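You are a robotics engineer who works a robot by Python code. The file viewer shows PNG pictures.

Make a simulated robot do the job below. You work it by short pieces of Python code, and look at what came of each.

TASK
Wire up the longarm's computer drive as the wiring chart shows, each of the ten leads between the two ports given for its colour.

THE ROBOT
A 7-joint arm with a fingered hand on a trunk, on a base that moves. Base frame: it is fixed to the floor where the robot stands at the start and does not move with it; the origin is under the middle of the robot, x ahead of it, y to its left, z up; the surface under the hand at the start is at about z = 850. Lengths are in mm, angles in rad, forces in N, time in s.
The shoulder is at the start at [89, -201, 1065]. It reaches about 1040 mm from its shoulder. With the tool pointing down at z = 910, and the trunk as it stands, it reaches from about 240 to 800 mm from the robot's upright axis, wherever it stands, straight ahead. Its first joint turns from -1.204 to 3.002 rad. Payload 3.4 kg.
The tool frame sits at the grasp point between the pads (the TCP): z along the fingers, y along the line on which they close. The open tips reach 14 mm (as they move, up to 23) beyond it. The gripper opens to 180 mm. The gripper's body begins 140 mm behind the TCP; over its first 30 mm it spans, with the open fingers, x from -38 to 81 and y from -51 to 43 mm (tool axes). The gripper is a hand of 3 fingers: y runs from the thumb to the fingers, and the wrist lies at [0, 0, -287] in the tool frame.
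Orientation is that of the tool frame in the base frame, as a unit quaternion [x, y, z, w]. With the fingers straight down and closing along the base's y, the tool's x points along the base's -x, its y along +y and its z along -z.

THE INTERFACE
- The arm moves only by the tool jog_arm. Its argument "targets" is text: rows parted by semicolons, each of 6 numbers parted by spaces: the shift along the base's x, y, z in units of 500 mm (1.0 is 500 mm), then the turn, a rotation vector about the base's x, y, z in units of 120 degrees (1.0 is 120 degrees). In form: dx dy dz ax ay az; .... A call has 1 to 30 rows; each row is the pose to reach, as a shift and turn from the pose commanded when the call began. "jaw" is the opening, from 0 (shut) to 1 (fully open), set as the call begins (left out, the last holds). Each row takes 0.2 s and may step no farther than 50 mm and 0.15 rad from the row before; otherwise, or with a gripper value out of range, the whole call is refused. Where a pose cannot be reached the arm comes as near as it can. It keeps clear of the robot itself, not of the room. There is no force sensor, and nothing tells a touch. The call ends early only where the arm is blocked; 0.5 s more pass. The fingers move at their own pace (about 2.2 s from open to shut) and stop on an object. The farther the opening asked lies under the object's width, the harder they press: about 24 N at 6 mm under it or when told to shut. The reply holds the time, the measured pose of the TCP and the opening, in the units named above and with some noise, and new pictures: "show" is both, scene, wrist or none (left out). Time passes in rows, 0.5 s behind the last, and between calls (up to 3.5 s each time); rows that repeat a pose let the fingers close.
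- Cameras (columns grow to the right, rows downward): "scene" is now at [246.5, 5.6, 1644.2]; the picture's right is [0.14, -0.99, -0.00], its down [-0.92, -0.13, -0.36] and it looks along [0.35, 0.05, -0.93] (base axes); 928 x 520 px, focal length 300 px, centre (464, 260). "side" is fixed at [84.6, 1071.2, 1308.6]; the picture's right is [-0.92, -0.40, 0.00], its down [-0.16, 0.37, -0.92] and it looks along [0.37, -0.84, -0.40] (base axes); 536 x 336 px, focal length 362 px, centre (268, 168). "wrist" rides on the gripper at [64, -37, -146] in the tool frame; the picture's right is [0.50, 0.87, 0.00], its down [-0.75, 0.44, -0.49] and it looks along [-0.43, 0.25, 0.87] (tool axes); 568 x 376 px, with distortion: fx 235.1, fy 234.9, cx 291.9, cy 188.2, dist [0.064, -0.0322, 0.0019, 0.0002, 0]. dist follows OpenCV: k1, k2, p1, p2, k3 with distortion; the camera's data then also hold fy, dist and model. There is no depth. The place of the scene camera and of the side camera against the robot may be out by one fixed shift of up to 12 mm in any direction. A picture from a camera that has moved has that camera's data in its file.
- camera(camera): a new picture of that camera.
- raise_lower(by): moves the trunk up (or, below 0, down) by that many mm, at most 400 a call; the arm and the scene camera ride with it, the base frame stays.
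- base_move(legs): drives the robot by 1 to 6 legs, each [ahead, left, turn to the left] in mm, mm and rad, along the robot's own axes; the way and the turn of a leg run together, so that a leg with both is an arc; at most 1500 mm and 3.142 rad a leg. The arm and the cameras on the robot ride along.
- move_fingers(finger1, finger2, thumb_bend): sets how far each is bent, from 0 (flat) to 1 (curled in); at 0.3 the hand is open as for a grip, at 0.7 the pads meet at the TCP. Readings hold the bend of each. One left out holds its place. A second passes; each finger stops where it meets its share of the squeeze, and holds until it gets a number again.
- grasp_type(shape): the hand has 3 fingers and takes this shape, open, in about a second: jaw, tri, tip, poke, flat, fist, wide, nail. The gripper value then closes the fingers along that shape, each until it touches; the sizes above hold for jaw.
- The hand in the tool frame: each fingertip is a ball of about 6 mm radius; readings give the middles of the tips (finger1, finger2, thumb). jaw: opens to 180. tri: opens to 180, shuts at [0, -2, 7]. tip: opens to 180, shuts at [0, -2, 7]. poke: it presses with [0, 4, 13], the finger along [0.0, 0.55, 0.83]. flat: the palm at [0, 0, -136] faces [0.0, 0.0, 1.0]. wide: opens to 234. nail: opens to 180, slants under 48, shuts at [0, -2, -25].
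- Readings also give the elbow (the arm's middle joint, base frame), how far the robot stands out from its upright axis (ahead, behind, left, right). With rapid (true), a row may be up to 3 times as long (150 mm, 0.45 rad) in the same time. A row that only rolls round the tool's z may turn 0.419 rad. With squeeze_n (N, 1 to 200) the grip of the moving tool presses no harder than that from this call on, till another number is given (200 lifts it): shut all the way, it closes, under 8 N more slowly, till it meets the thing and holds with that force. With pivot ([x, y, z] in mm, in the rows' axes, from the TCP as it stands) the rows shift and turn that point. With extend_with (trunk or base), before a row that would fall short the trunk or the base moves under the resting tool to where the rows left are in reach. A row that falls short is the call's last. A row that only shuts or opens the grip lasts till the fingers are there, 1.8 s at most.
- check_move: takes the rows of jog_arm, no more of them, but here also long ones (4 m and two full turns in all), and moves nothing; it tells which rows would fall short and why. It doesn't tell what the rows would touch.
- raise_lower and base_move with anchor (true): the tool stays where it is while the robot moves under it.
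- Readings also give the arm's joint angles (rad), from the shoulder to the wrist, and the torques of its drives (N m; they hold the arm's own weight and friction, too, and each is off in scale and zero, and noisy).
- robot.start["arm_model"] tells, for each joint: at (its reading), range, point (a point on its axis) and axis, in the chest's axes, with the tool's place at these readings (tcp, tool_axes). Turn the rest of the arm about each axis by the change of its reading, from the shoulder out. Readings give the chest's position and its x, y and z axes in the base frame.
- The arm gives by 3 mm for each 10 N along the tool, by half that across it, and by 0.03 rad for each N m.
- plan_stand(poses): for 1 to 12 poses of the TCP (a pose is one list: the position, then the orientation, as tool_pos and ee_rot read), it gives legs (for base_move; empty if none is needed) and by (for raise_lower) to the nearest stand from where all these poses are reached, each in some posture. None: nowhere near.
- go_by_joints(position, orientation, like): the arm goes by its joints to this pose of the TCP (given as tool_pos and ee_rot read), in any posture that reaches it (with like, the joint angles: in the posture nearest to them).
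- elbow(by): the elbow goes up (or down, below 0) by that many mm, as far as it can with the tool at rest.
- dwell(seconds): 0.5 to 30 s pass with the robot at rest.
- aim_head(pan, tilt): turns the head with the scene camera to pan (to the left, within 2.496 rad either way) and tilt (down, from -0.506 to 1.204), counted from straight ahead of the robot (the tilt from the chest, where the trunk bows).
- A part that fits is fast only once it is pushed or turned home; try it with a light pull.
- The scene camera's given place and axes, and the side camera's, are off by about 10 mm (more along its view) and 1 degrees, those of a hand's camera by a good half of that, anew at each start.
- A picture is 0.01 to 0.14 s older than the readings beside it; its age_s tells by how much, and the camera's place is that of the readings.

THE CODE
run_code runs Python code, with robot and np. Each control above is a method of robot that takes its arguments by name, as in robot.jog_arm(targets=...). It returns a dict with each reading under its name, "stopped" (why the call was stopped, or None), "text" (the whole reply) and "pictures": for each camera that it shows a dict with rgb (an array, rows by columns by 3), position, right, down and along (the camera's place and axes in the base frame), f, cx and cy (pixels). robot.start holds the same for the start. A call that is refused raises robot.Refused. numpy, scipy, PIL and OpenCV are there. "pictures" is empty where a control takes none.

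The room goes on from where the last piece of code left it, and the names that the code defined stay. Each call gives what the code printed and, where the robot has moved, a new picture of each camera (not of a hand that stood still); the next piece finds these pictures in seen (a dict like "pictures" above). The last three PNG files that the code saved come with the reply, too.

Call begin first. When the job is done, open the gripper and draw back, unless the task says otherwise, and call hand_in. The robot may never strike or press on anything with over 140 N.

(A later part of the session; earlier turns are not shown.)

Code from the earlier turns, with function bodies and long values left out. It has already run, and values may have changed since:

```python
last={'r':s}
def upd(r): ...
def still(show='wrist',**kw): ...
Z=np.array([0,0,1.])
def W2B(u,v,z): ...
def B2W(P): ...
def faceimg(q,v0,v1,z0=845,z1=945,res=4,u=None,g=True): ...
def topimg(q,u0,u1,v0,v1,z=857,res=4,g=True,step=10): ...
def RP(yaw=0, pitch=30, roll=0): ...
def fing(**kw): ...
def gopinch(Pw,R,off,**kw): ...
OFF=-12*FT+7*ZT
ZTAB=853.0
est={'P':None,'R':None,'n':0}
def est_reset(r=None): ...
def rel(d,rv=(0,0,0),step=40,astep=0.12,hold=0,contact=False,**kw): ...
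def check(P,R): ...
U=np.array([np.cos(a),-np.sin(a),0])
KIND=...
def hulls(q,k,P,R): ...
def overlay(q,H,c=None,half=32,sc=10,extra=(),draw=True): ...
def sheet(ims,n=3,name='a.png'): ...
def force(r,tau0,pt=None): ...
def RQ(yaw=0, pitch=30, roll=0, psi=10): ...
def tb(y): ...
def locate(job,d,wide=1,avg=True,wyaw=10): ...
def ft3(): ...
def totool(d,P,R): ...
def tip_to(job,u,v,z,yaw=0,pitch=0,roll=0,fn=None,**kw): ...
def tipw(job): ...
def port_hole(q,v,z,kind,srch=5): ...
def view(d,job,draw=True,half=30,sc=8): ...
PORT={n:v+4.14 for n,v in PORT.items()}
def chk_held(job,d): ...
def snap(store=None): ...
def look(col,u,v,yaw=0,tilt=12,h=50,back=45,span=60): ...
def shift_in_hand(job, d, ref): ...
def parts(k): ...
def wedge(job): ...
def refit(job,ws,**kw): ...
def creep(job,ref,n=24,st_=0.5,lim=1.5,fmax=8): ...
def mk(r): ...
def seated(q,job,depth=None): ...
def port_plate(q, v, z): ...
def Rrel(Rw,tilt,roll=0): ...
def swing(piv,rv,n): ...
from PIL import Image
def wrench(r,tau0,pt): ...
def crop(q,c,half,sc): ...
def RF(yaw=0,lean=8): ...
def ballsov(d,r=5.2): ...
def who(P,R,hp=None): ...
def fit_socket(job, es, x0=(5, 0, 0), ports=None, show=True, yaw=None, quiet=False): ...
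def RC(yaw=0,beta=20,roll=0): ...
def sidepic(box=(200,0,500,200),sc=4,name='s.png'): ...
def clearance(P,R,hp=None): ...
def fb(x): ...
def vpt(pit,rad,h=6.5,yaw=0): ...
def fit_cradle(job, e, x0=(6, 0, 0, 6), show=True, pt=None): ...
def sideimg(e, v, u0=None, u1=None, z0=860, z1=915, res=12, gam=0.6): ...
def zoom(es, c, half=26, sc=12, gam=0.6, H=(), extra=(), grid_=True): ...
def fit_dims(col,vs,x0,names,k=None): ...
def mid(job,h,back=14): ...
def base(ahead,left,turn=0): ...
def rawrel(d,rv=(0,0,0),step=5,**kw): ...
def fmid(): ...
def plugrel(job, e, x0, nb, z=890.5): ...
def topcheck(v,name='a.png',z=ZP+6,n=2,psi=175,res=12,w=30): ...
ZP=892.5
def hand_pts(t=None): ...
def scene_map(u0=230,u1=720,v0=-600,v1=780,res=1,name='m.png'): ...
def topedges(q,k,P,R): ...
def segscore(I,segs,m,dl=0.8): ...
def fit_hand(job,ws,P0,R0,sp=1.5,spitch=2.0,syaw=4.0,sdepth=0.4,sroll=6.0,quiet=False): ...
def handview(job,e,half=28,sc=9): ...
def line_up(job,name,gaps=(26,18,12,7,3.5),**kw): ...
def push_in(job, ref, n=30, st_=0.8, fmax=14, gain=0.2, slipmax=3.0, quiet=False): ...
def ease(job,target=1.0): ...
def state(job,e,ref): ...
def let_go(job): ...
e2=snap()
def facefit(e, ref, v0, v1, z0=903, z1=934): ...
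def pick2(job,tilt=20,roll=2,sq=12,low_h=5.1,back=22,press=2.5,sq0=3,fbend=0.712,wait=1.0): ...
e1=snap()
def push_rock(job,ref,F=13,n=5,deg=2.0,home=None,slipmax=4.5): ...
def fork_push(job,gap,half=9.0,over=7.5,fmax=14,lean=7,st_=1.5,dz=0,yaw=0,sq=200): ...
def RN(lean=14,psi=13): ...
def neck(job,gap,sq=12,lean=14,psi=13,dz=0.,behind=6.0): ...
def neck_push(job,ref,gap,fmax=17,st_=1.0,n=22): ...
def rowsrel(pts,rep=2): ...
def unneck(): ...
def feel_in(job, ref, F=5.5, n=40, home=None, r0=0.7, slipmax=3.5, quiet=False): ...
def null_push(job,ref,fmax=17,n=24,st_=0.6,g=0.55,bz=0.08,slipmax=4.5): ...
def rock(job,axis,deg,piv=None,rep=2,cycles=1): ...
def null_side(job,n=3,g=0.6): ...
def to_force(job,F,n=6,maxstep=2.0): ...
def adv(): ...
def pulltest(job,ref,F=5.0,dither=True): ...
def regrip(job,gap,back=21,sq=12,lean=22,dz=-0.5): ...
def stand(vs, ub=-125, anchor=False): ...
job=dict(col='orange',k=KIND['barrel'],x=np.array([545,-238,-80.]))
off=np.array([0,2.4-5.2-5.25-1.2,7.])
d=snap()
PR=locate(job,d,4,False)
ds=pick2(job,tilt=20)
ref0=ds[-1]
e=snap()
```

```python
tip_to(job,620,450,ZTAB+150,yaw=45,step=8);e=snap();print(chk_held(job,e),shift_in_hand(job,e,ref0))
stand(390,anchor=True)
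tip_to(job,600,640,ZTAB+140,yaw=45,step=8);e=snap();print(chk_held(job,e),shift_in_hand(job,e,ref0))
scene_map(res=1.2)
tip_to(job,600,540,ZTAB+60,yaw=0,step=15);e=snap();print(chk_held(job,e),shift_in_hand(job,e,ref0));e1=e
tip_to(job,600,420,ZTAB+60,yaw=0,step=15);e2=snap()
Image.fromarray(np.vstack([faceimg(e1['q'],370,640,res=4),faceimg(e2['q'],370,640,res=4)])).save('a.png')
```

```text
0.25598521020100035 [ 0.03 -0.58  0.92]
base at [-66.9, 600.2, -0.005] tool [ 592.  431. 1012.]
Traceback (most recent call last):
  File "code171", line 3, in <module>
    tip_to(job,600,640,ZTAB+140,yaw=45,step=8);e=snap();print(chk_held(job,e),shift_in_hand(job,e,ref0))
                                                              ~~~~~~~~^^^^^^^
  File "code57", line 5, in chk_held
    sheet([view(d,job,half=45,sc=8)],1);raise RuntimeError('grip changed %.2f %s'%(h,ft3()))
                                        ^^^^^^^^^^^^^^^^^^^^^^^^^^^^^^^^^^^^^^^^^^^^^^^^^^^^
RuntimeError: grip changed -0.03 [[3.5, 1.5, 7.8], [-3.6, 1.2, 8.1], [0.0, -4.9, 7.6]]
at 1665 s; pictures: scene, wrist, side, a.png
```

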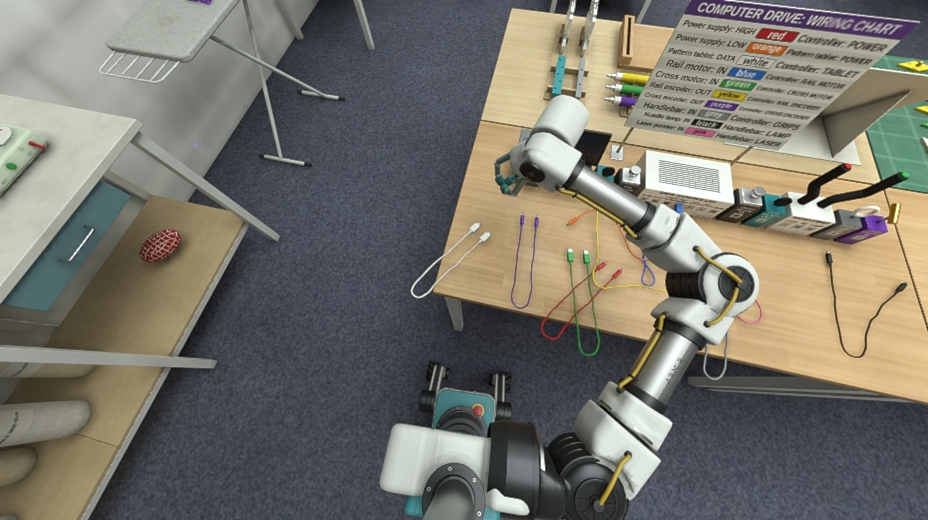

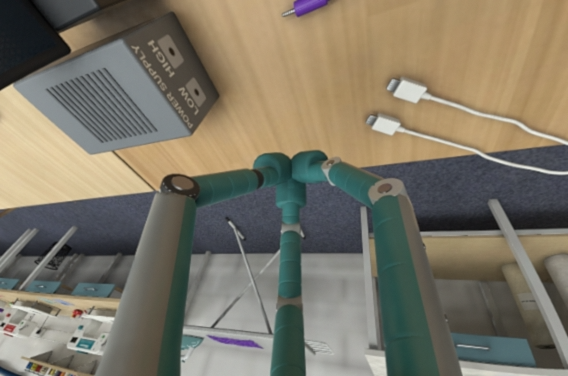

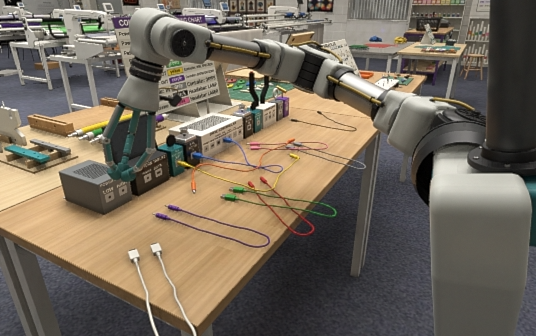

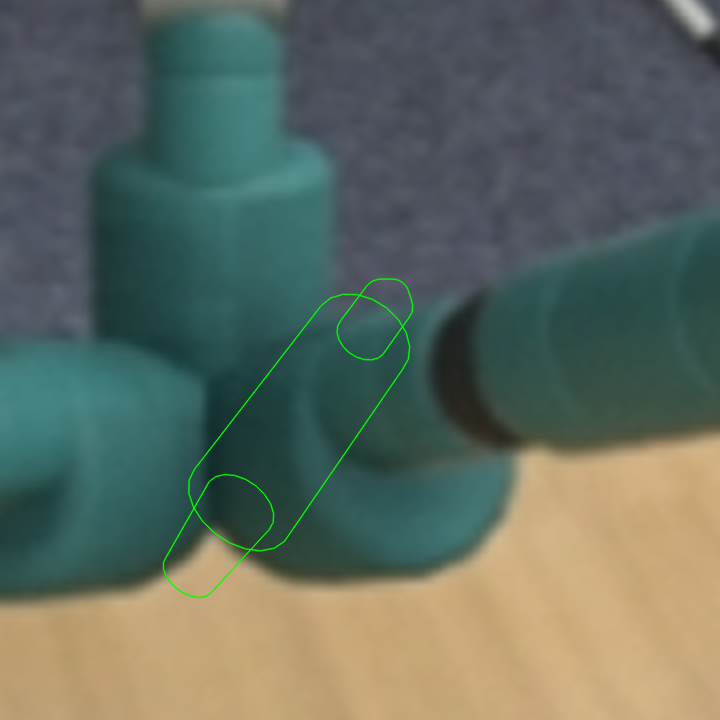

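```python
still('none',squeeze_n=200);fing(finger1=0.665,finger2=0.665,thumb_bend=0.6)
gopinch(W2B(600,570,ZTAB+60),RP(0,25),OFF,step=30);e1=snap()
gopinch(W2B(600,430,ZTAB+60),RP(0,25),OFF,step=30);e2=snap()
Image.fromarray(np.vstack([faceimg(e1['q'],370,640,res=4),faceimg(e2['q'],370,640,res=4)])).save('a.png')
gopinch(W2B(520,500,ZTAB+120),RP(0,10),OFF,step=30);e3=snap()
Image.fromarray(topimg(e3['q'],460,690,250,600,res=3,step=20)).save('b.png')
scene_map(res=1.2)
```

```text
at 1673 s; pictures: scene, wrist, side, a.png, b.png, m.png
```

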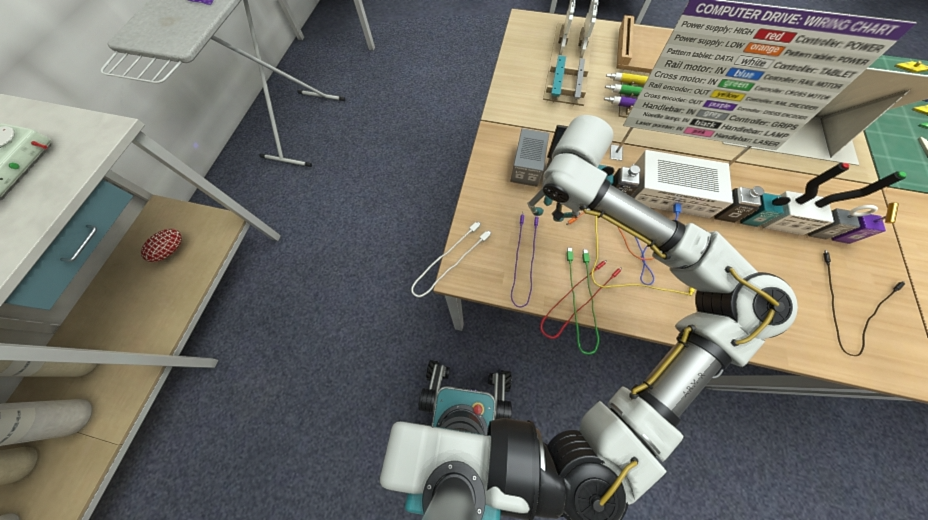

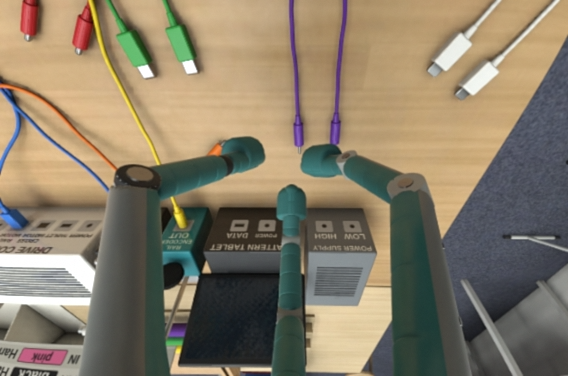

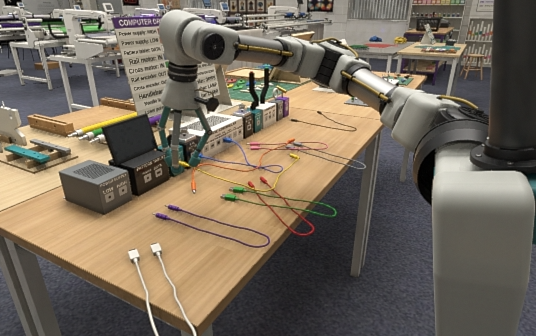

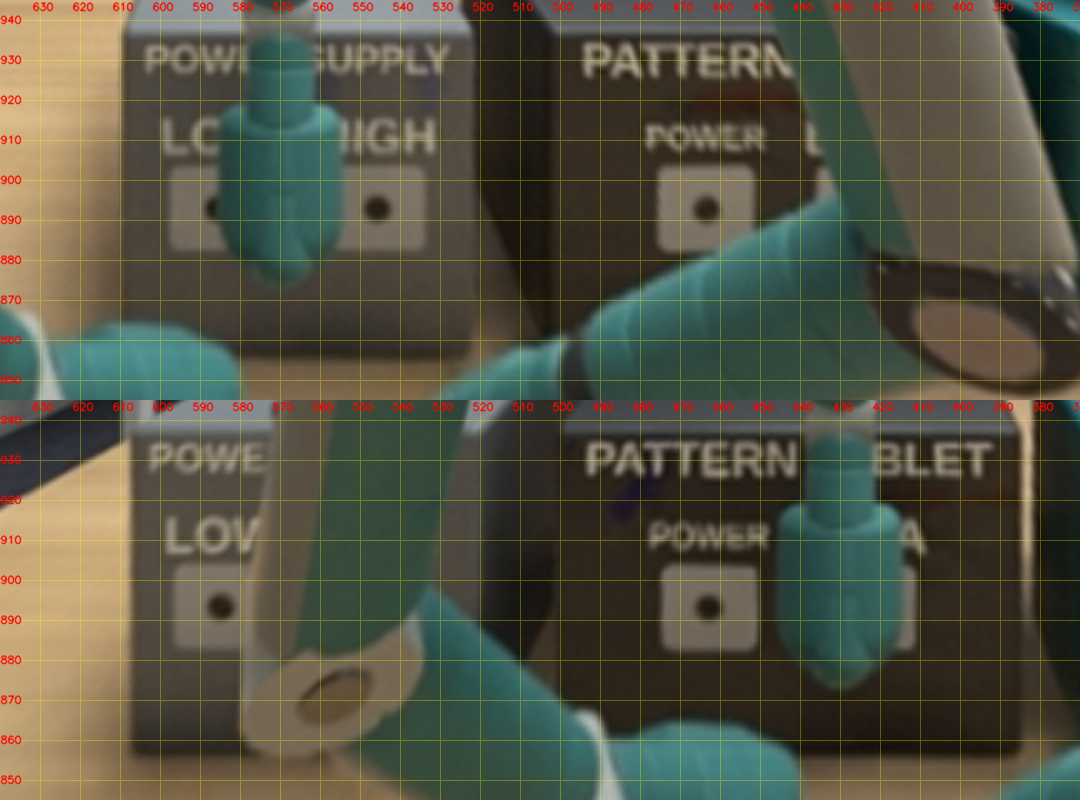

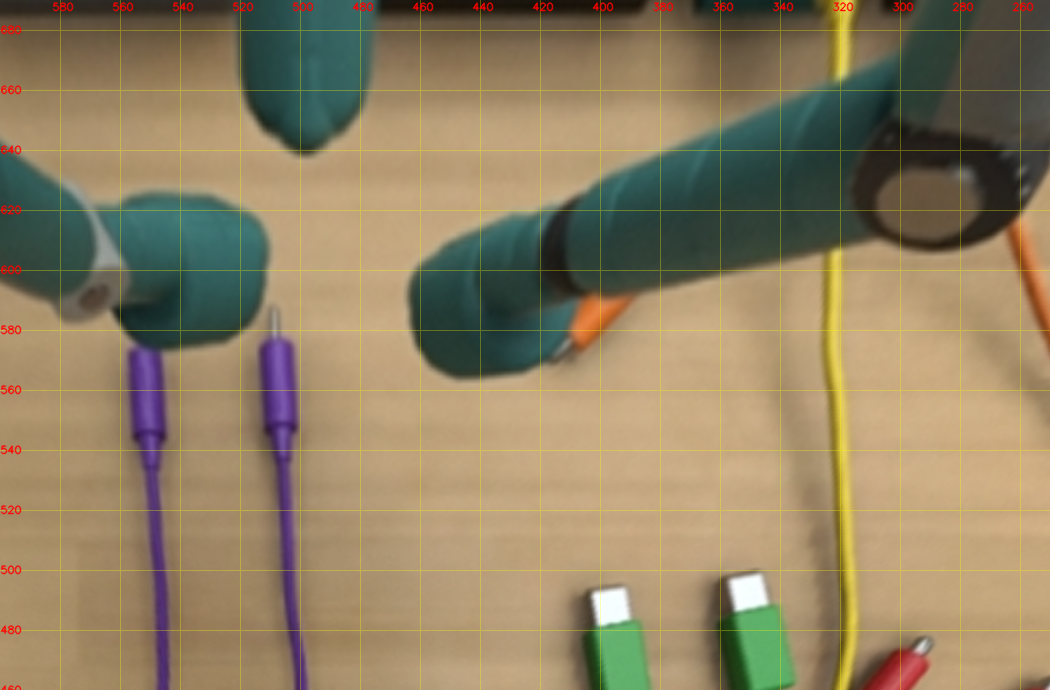

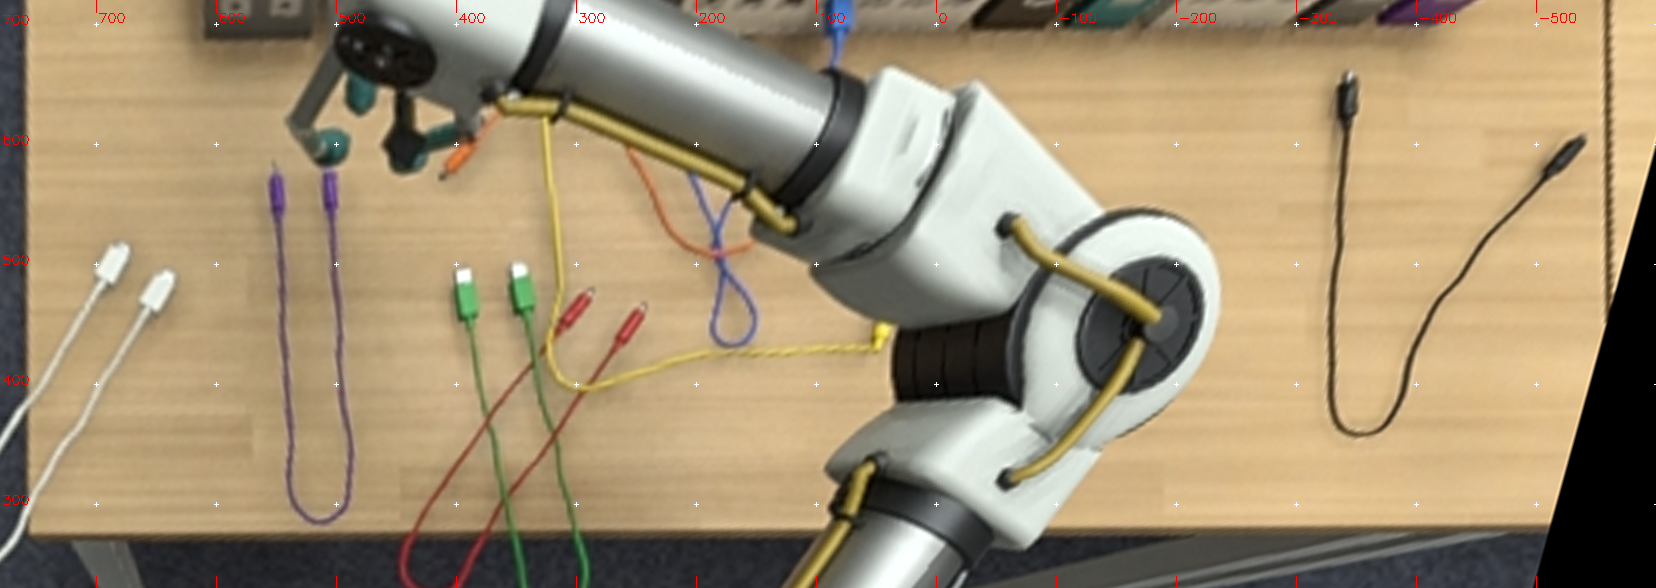

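```python
for nm,e,v in [('psLOW',e2,585),('psHIGH',e1,546),('tabPOWER',e1,463.5),('tabPOWER',e2,463)]:
    h=port_hole(e['q'],v,ZP,'barrel');print(nm,np.round(h,2))
PORT.update(psLOW=585.3,psHIGH=545.8,tabPOWER=463.3,tabDATA=423.5)
fs=look('orange',585,398,h=70,back=20,span=60);A=fs[0][0]
job=dict(col='orange',k=KIND['barrel'],x=A.copy())
for tilt in(20,15,10):
    R=RQ(A[2],tilt,2,0);P=mid(job,6,22)-R.apply(off);print(tilt,who(P,R),check(P,R)[:250])
gopinch(W2B(500,300,ZTAB+120),RP(0,10),OFF,step=30)
gopinch(W2B(470,80,ZTAB+120),RP(0,10),OFF,step=30);e3=snap()
Image.fromarray(topimg(e3['q'],400,690,-100,300,res=3,step=20)).save('b.png')
```

```text
psLOW [584.75 893.13   0.99]
psHIGH [545.7  892.7    0.99]
tabPOWER [463.29 892.49   0.99]
tabPOWER [462.68 892.88   0.99]
orange [588.87 399.49 141.49] 0.86
20 (70, -28.0, array([ 27., 346., 991.]), -2.7) would fall short: row 1 (row 1: joint 7 at its end (1 is at the shoulder); short by 9.0 mm and 0.367 rad; another posture of the arm reaches the last pose; with extend_with the robot looks for a place from which the rows are in reach)
fingertips at t
15 (70, -27.6, array([  18.,  353., 1001.]), -1.5) would fall short: row 1 (row 1: joint 7 at its end (1 is at the shoulder); short by 7.0 mm and 0.332 rad; another posture of the arm reaches the last pose; with extend_with the robot looks for a place from which the rows are in reach)
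fingertips at t
10 (70, -17.7, array([   8.,  362., 1010.]), -0.4) would fall short: row 1 (row 1: joint 7 at its end (1 is at the shoulder); short by 6.0 mm and 0.297 rad; another posture of the arm reaches the last pose; with extend_with the robot looks for a place from which the rows are in reach)
fingertips at t
at 1679 s; pictures: scene, wrist, side, a.png, b.png
```

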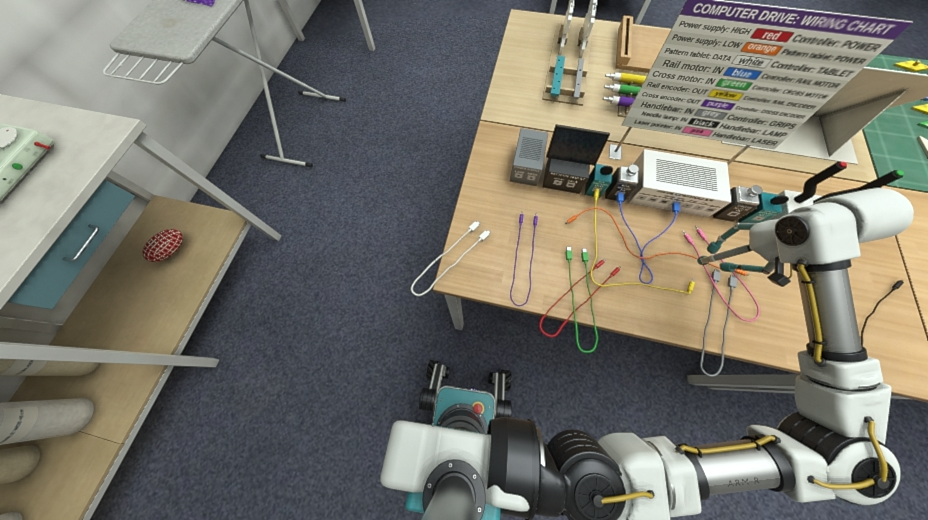

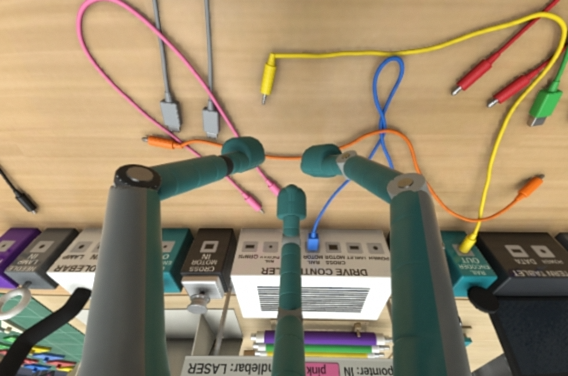

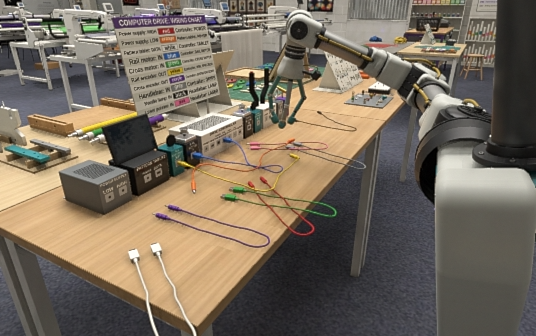

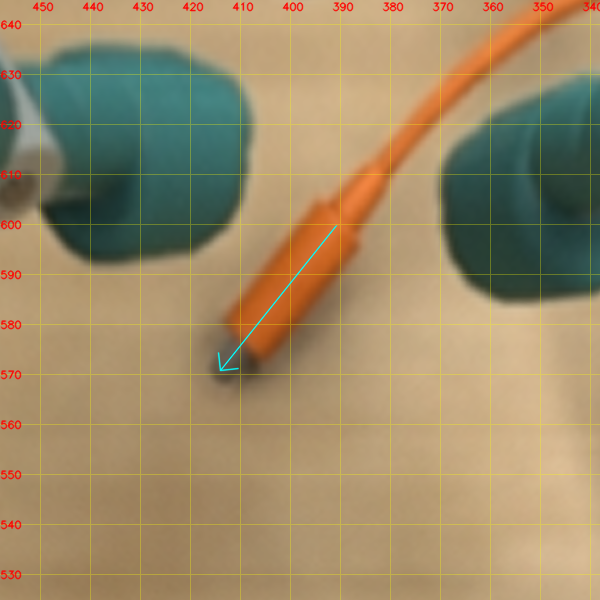

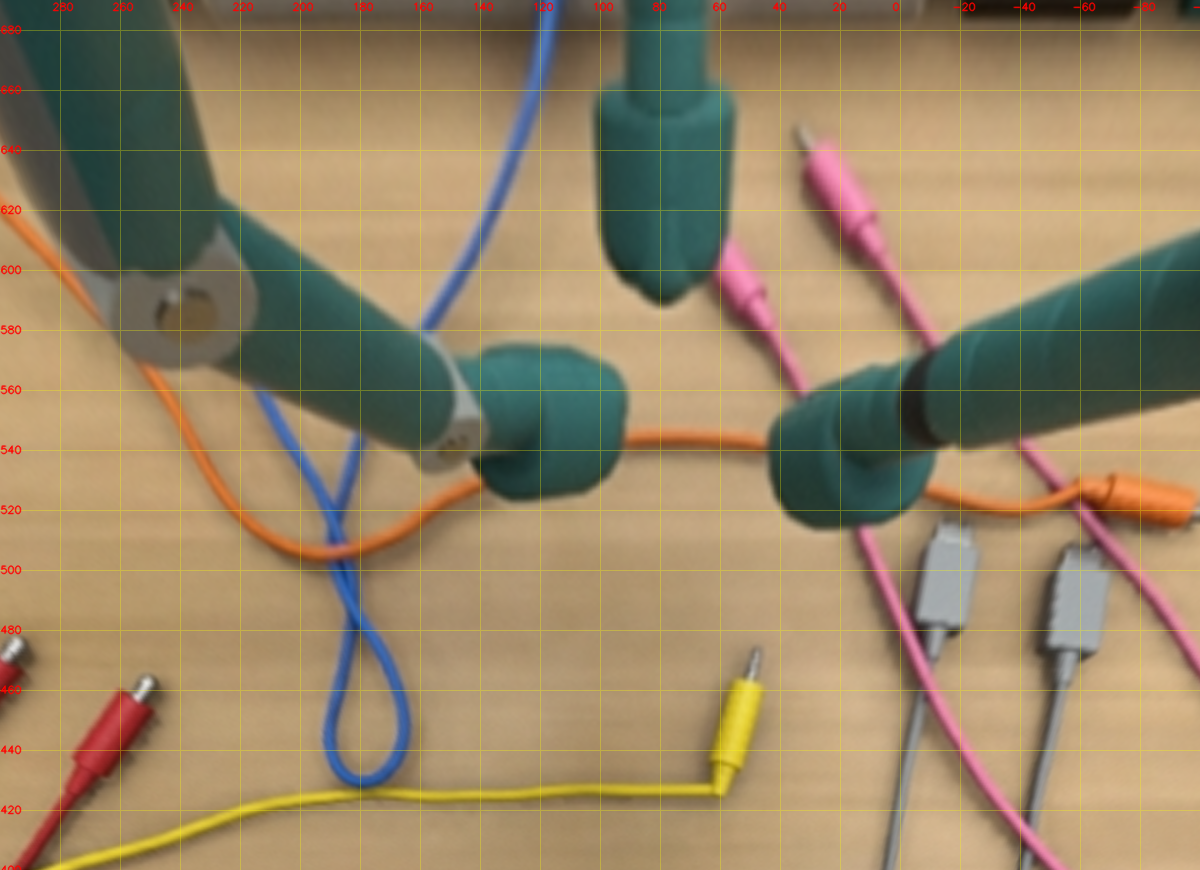

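```python
def pick3(job,tilt=20,roll=2,sq=12,low_h=5.1,back=22,press=2.5,sq0=3,fbend=0.712,wait=1.0,flip=0,lat=3.0):
    k=job['k'];job['back']=back;w=k['w']
    R_=lambda:RQ(job['x'][2]+flip,tilt,roll,0)
    still('none',squeeze_n=200);yt=2.3-(w+10.4)-lat
    fing(finger1=0.68,finger2=0.68,thumb_bend=tb(yt-5));fing(finger1=fbend,finger2=fbend,thumb_bend=tb(yt));still('none');print('preset',ft3())
    off=np.array([0,2.4-5.2-w/2-1.2,7.])
    gopinch(mid(job,32,back),R_(),off);d=snap();locate(job,d,3,False)
    gopinch(mid(job,17,back),R_(),off,step=8);d=snap();locate(job,d,1)
    t=np.array([[4,2.4,7],[-4,2.4,7],[0,yt,7]]);low=min((R_().apply(t-off))[:,2])
    gopinch(mid(job,low_h+3-low,back),R_(),off,step=5)
    gopinch(mid(job,low_h-low,back),R_(),off,step=2,contact=True,tmargin=-3.5)
    ds=[snap()];PR=locate(job,ds[0],avg=False);job['Pin'],job['Rin']=totool(ds[0],*PR);tau0=np.array(last['r']['joint torques'])
    r=still('none',jaw=0,squeeze_n=sq0);upd(robot.dwell(seconds=0.5));ds.append(snap());print('shut',ft3(),last['r']['width'])
    job['Pin']=job['Pin']+[0,1.1,0]
    job['Pin'],job['Rin'],_=fit_hand(job,[ds[1]['w']],job['Pin'],job['Rin'],spitch=0.5,sroll=0.5);print(np.round(wedge(job),1).tolist())
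    if press:
        rel([0,0,-press],step=1,contact=True);ds.append(snap());print('pressed',ft3(),force(last['r'],tau0),shift_in_hand(job,ds[-1],ds[1]))
    r=still('none',jaw=0,squeeze_n=sq);upd(robot.dwell(seconds=wait));ds.append(snap());print('squeezed',ft3(),force(last['r'],tau0),shift_in_hand(job,ds[-1],ds[1]))
    rel([0,0,4+press],step=2,contact=True);rel([0,0,4],step=6,contact=True);ds.append(snap());print('lifted',ft3(),shift_in_hand(job,ds[-1],ds[1]))
    refit(job,[ds[-1]['w'],snap()['w']],spitch=1.0);job['ref0']=ds[-1]
    return ds
def carry(job,u,v,h,yaw=0,step=20,**kw):
    tip_to(job,u,v,ZTAB+h,yaw=yaw,step=step,**kw);e=snap();print('at',np.round(tipw(job)),'held %.2f'%chk_held(job,e),shift_in_hand(job,e,job['ref0']));return e
def putdown(job,u,v,yaw):
    k=job['k'];c,s_=np.cos(np.radians(yaw)),np.sin(np.radians(yaw));a=k['L']/2+k['Lt']
    tip_to(job,u+a*c,v+a*s_,ZTAB+k['h']/2+12,yaw=yaw,step=10)
    tip_to(job,u+a*c,v+a*s_,ZTAB+k['h']/2+0.5,yaw=yaw,step=3,contact=True,tmargin=-3)
    still('none',squeeze_n=200);fing(finger1=0.69,finger2=0.69,thumb_bend=tb(ft3()[2][1]-4))
    rel(Z*25,step=6,contact=True);job['x']=np.array([u,v,yaw*1.]);e=snap();locate(job,e,4,False,wyaw=15)
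    fing(finger1=0.665,finger2=0.665,thumb_bend=0.6)
jobA=job
stand(200)
job=dict(col='orange',k=KIND['barrel'],x=np.array([523,-83,-103.]))
gopinch(W2B(523,-50,ZTAB+90),RQ(-50,10,0,0),off,step=35)
gopinch(mid(job,45,14),RQ(-103,10,2,0),off,step=35);d=snap();PR=locate(job,d,4,False)
print(last['r']['joint angles'])
sheet([overlay(d['q'],hulls(d['q'],job['k'],*PR),half=60,sc=6)],1)
Image.fromarray(topimg(d['q'],480,570,-130,-20,res=8)).save('b.png')
```

```text
base at [-83.4, 414.7, -0.009] tool [ 478. -114.  981.]
fit [ 522.07  -85.02 -101.71] 0.86
[1.826, 1.161, -1.459, 1.58, 1.442, -1.836, 0.71]
at 1688 s; pictures: scene, wrist, side, a.png, b.png
```

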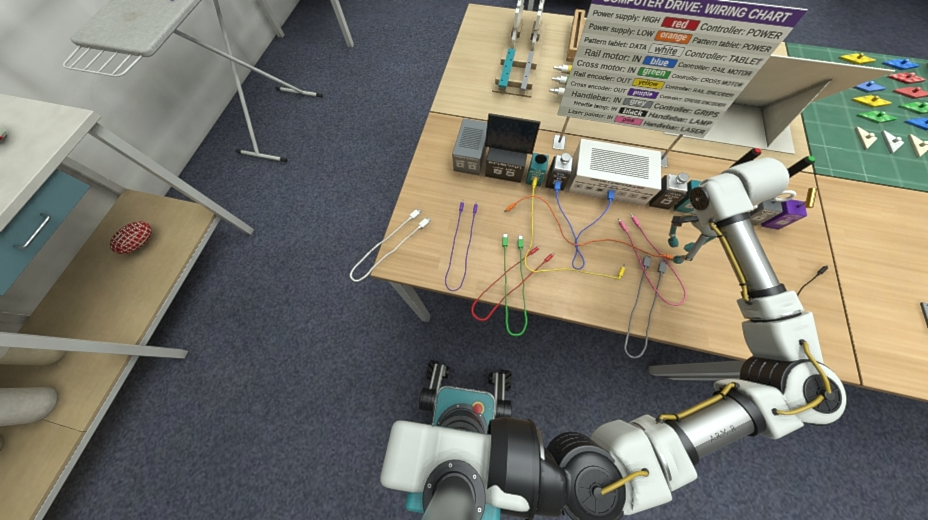

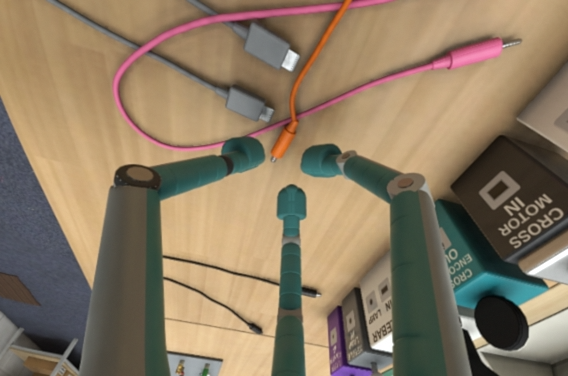

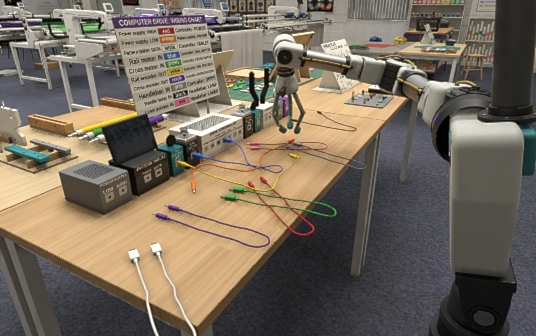

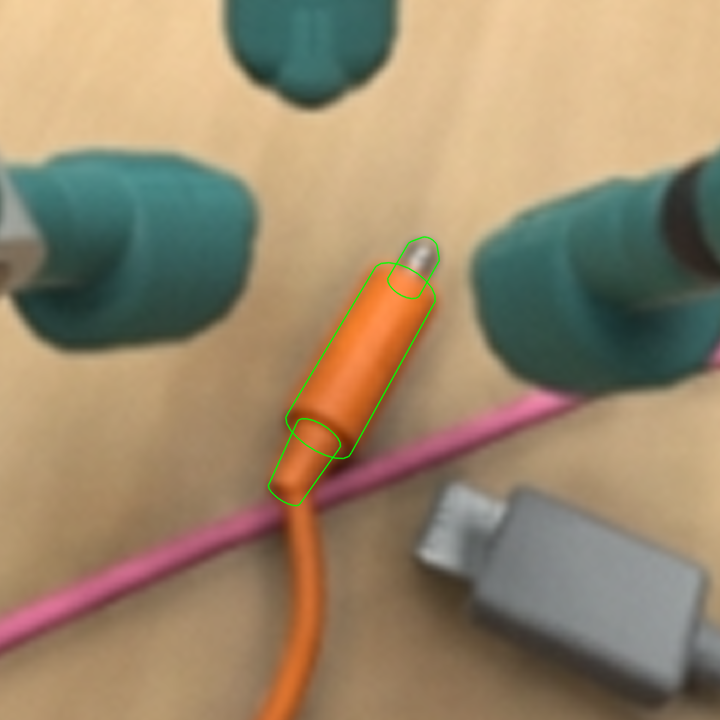

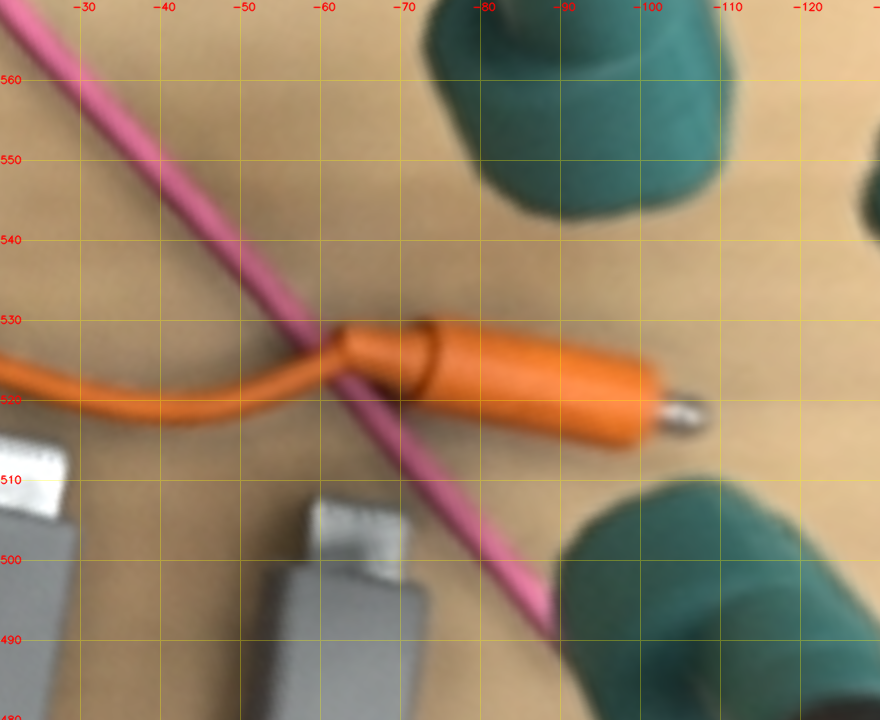

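```python
ds=pick3(job,tilt=10,back=13,roll=2)
carry(job,530,-80,60,yaw=-95,step=10)
carry(job,560,100,75,yaw=-30,step=20)
carry(job,570,330,85,yaw=0,step=20)
stand(390,anchor=True)
carry(job,600,460,60,yaw=0,step=15)
scene_map(res=1.2)
```

```text
preset [[4.6, 2.3, 6.1], [-4.7, 2.1, 5.2], [0.1, -21.9, 6.7]]
fit [ 522.69  -84.94 -101.81] 0.69
fit [ 522.83  -84.02 -101.74] 0.77
fit [523.47 -83.84 -99.88] 0.75
shut [[5.3, 3.4, 7.0], [-5.1, 2.7, 8.2], [-0.1, -18.6, 7.1]] 11.2
hand fit: shift [0.45 0.52 0.06] yaw,pitch,roll [-0.36 -0.14 -0.  ] score 6.19 0.61
[[-17.4, 10.5, -0.4], [-7.0, 9.5, 0.2], [-12.7, -11.6, -0.4]]
pressed [[5.3, 3.4, 7.0], [-5.1, 2.7, 8.2], [-0.1, -18.6, 7.1]] [-1.82 -0.15  3.22] [-0.19  0.13  1.  ]
squeezed [[4.4, 1.7, 5.8], [-3.9, 2.1, 6.7], [0.1, -16.8, 6.1]] [-2.06  0.28  1.8 ] [0.32 0.75 0.99]
lifted [[4.4, 1.7, 5.8], [-3.9, 2.1, 6.7], [0.1, -16.8, 6.1]] [0.68 0.6  0.98]
hand fit: shift [ 0.42 -0.    0.11] yaw,pitch,roll [-1.11 -0.75  0.  ] score 5.75 0.45
in hand [-12.07  -6.61   9.66] [-0.98  0.01  0.19] tips on plug [[-16.8, 8.4, 1.0], [-8.5, 8.7, 1.7], [-12.7, -10.1, 0.8]]
at [530. -80. 913.] held 0.51 [-0.    0.54  0.97]
at [559. 100. 928.] held 0.31 [-0.26  0.75  0.95]
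at [570. 330. 938.] held 0.40 [-0.58  0.41  0.94]
base at [-71.3, 597.5, -0.003] tool [548. 336. 945.]
Traceback (most recent call last):
  File "code175", line 6, in <module>
    carry(job,600,460,60,yaw=0,step=15)
    ~~~~~^^^^^^^^^^^^^^^^^^^^^^^^^^^^^^
  File "code174", line 23, in carry
    tip_to(job,u,v,ZTAB+h,yaw=yaw,step=step,**kw);e=snap();print('at',np.round(tipw(job)),'held %.2f'%chk_held(job,e),shift_in_hand(job,e,job['ref0']));return e
                                                                                                      ~~~~~~~~^^^^^^^
  File "code57", line 5, in chk_held
    sheet([view(d,job,half=45,sc=8)],1);raise RuntimeError('grip changed %.2f %s'%(h,ft3()))
                                        ^^^^^^^^^^^^^^^^^^^^^^^^^^^^^^^^^^^^^^^^^^^^^^^^^^^^
RuntimeError: grip changed -0.08 [[3.9, 1.9, 8.1], [-4.0, 1.9, 8.1], [0.2, -3.5, 6.4]]
at 1720 s; pictures: scene, wrist, side, a.png
```

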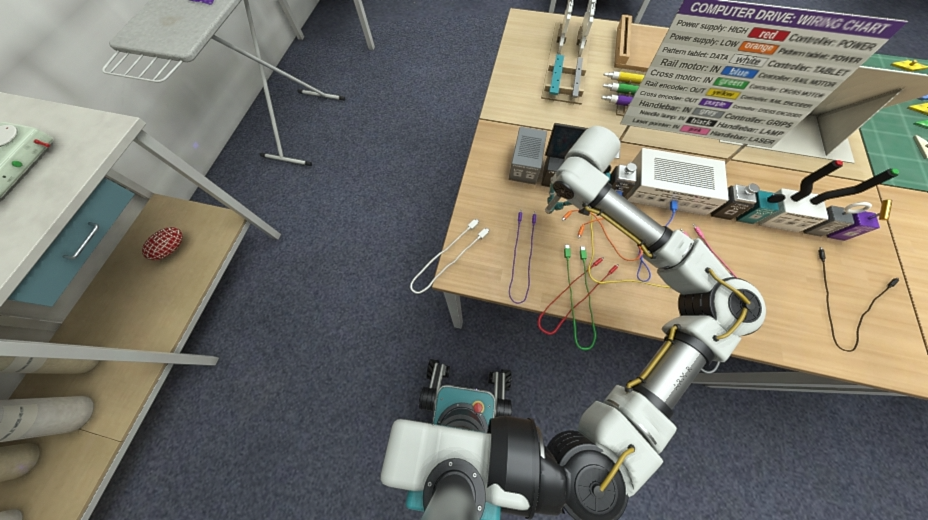

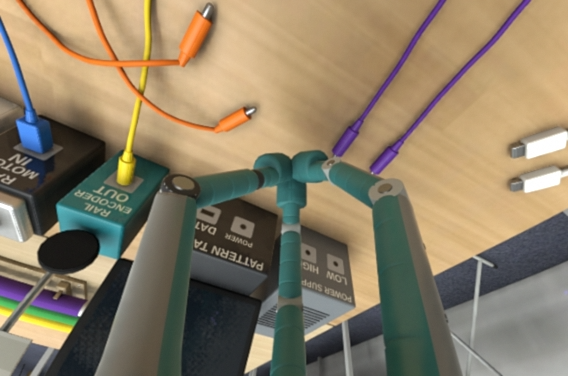

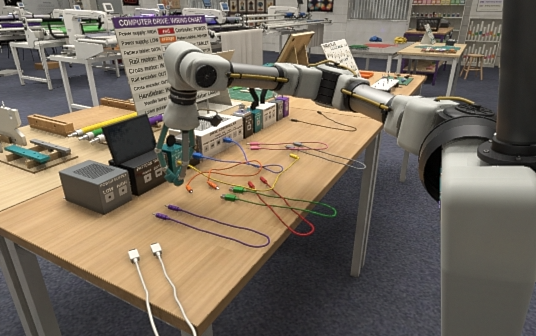

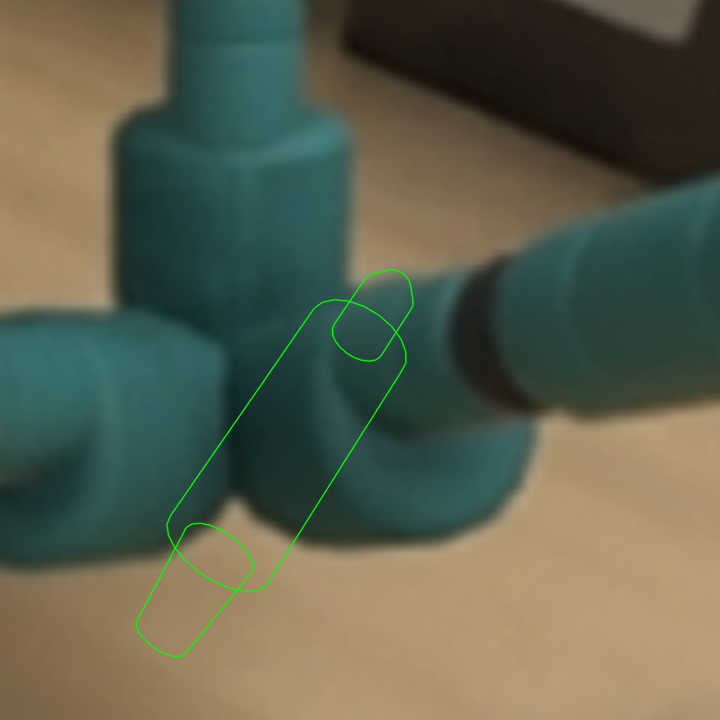

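```python
import linecache
still('none',squeeze_n=200);fing(finger1=0.665,finger2=0.665,thumb_bend=0.6)
fs=look('orange',560,370,h=75,back=5,span=70,tilt=5)
```

```text
orange [548.58 363.78 170.68] 0.85
at 1724 s; pictures: scene, wrist, side, a.png
```

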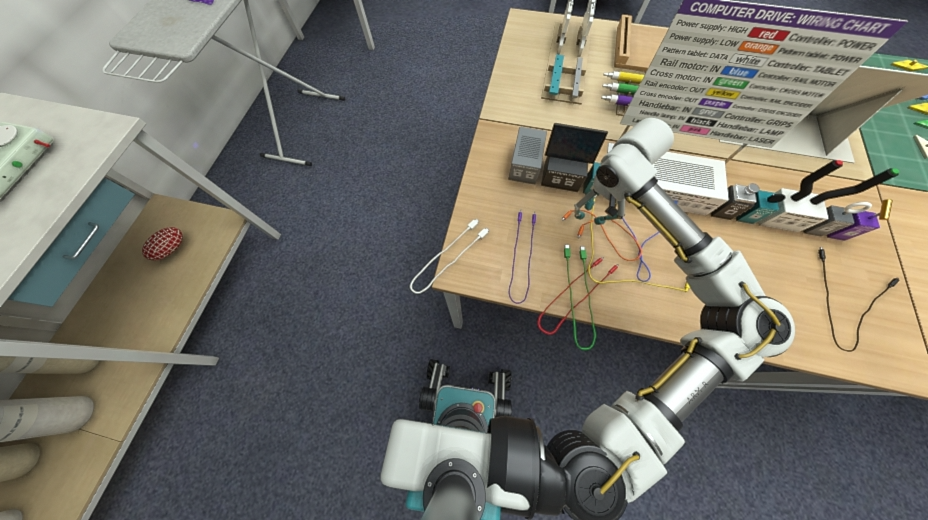

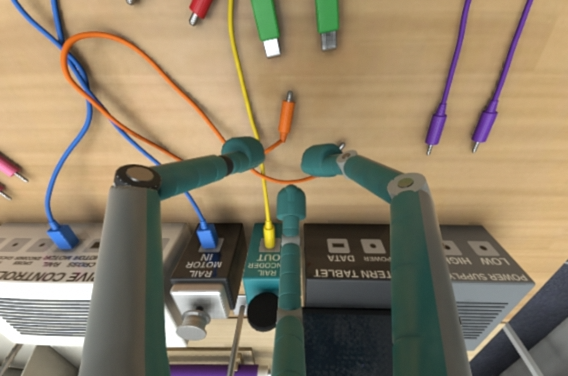

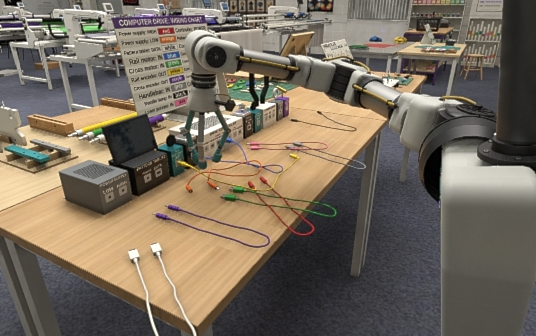

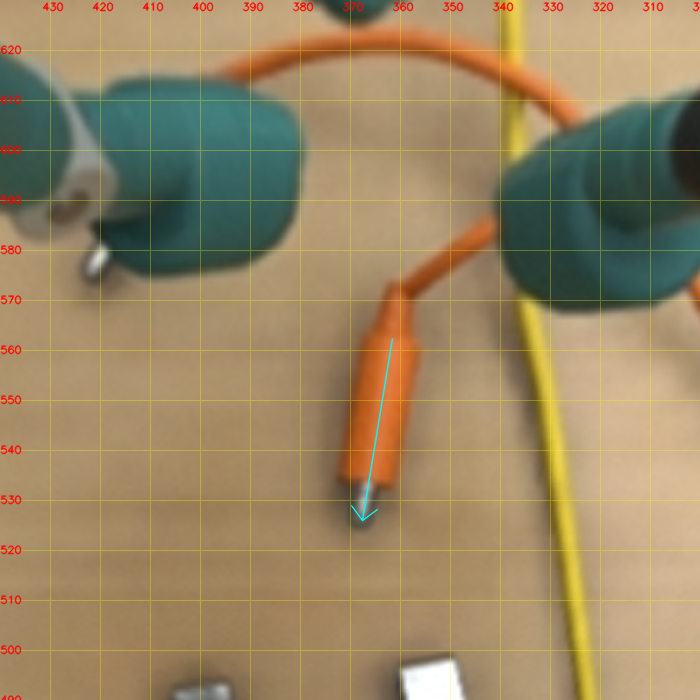

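```python
xB=fs[0][0].copy()
job=dict(col='orange',k=KIND['barrel'],x=np.array([592,405,140.]))
gopinch(mid(job,45,18),RQ(-40,0,0,0),off,step=25);d=snap();PR=locate(job,d,7,False,wyaw=20)
ds=pick3(job,tilt=0,back=19,roll=0,flip=-180,press=3.5)
y0=job['x'][2]
carry(job,575,430,18,yaw=y0-60,step=10)
carry(job,600,462,18,yaw=20,step=10)
putdown(job,582,455,20)
print(last['r']['joint angles'])
```

```text
fit [595.41 407.42 146.34] 0.77
preset [[5.4, 2.3, 6.4], [-4.7, 1.9, 6.4], [-0.2, -22.4, 6.2]]
fit [594.93 408.81 146.44] 0.66
fit [594.95 409.04 147.54] 0.71
fit [595.29 408.52 150.44] 0.7
shut [[4.9, 2.6, 7.0], [-5.0, 1.5, 7.2], [-0.2, -19.4, 6.7]] 12.5
hand fit: shift [ 0.19 -0.36  0.15] yaw,pitch,roll [-0.75  0.02  0.  ] score 5.62 0.53
[[-14.4, -10.7, 0.1], [-24.2, -9.2, -0.1], [-18.5, 11.5, 0.4]]
pressed [[4.9, 2.6, 7.0], [-3.9, 2.1, 7.1], [-0.2, -19.4, 6.7]] [-0.04 -0.37  6.16] [-0.03  0.06  1.  ]
squeezed [[3.9, 1.8, 7.2], [-3.9, 2.1, 7.1], [0.2, -17.5, 5.9]] [ 0.8  -0.32  5.52] [0.82 0.34 0.98]
lifted [[3.9, 1.8, 7.2], [-3.9, 2.1, 7.1], [0.2, -17.5, 5.9]] [0.89 0.22 0.98]
hand fit: shift [0.03 0.01 0.13] yaw,pitch,roll [-1.21  0.31 -0.  ] score 5.13 0.32
in hand [18.75 -8.36  7.13] [ 1.   -0.03 -0.01] tips on plug [[-15.1, -9.8, 0.0], [-22.9, -9.9, 0.2], [-18.3, 9.6, 1.3]]
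at [575. 430. 871.] held 0.37 [0.5  0.02 0.98]
at [600. 462. 871.] held 0.33 [ 0.91 -0.04  0.94]
fit [583.03 452.87  24.58] 0.46
[1.834, 0.665, -1.48, 1.553, 1.635, -1.721, 2.236]
at 1752 s; pictures: scene, wrist, side
```

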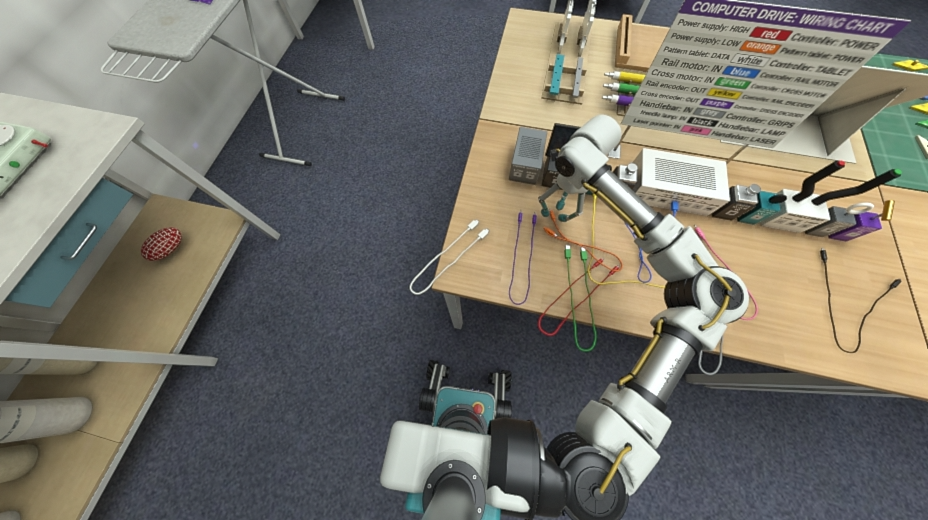

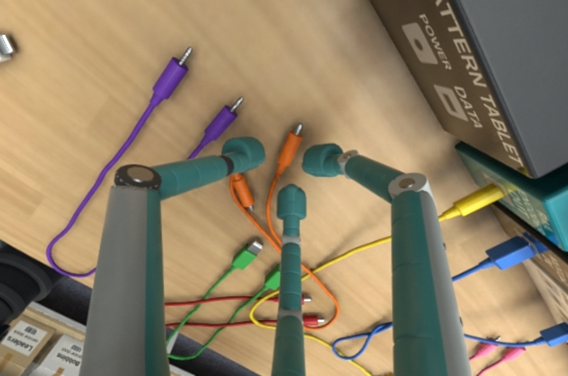

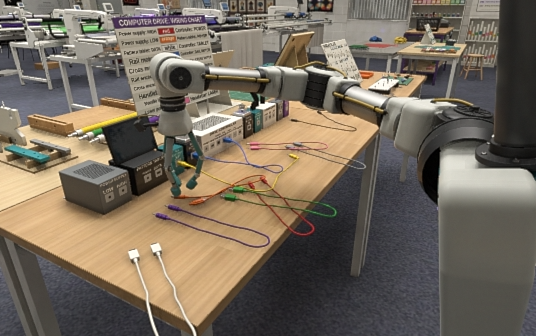

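```python
rel(Z*40-U*20,contact=True);est_reset(still('none'))
gopinch(W2B(560,450,ZTAB+80),RQ(-70,0,0,0),off,step=35)
gopinch(mid(job,50,22),RQ(job['x'][2],20,2,0),off,step=35);d=snap();PR=locate(job,d,4,False)
Image.fromarray(topimg(d['q'],490,630,390,530,res=6)).save('b.png')
ds=pick3(job,tilt=20,back=22,roll=2,press=3.0)
carry(job,635,463,39,yaw=0,step=12)
es=line_up(job,'tabPOWER',gaps=(26,18,11,6,3.5))
print(shift_in_hand(job,es[-1],job['ref0']))
sheet([view(e,job) for e in es[2:]],3)
```

```text
fit [585.7  456.04  25.18] 0.9
preset [[5.0, 1.5, 5.4], [-6.0, 2.1, 6.0], [0.2, -21.7, 6.9]]
fit [584.78 455.92  25.21] 0.8
fit [585.66 456.88  25.26] 0.78
fit [584.69 456.11  24.74] 0.81
shut [[5.5, 2.2, 6.6], [-5.1, 2.2, 7.0], [-0.3, -19.5, 7.1]] 13.8
hand fit: shift [0.15 0.17 0.09] yaw,pitch,roll [ 1.06 -0.26  0.  ] score 6.46 0.61
[[-26.7, 10.3, -0.4], [-16.6, 10.0, 2.9], [-21.3, -11.5, 0.4]]
pressed [[4.2, 2.0, 7.2], [-5.1, 2.2, 7.0], [-0.3, -19.5, 7.1]] [-0.17  0.06  3.52] [-0.26  0.73  1.  ]
squeezed [[4.2, 2.0, 7.2], [-4.1, 0.7, 7.2], [-0.6, -16.8, 6.2]] [ 1.08 -0.07  2.6 ] [0.82 1.34 0.97]
lifted [[4.2, 2.0, 7.2], [-4.1, 0.7, 7.2], [-0.6, -16.8, 6.2]] [0.98 0.94 0.95]
hand fit: shift [0.26 0.35 0.09] yaw,pitch,roll [-0.39 -1.   -0.  ] score 5.92 0.33
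in hand [-20.04  -7.55  15.41] [-0.93  0.    0.36] tips on plug [[-25.5, 9.6, -0.8], [-17.8, 8.2, 2.2], [-21.5, -9.3, 1.2]]
at [635. 463. 892.] held 0.28 [0.13 0.05 0.98]
26 hole [463.25 892.2    0.98] held 0.27
18 hole [463.93 891.83   0.98] held 0.25
11 hole [463.58 891.55   0.98] held 0.32
6 hole [463.73 892.25   0.92] held 0.24
3.5 hole [463.42 892.77   0.82] held 0.24
[ 0.24 -0.14  0.98]
at 1782 s; pictures: scene, wrist, side, b.png, a.png
```

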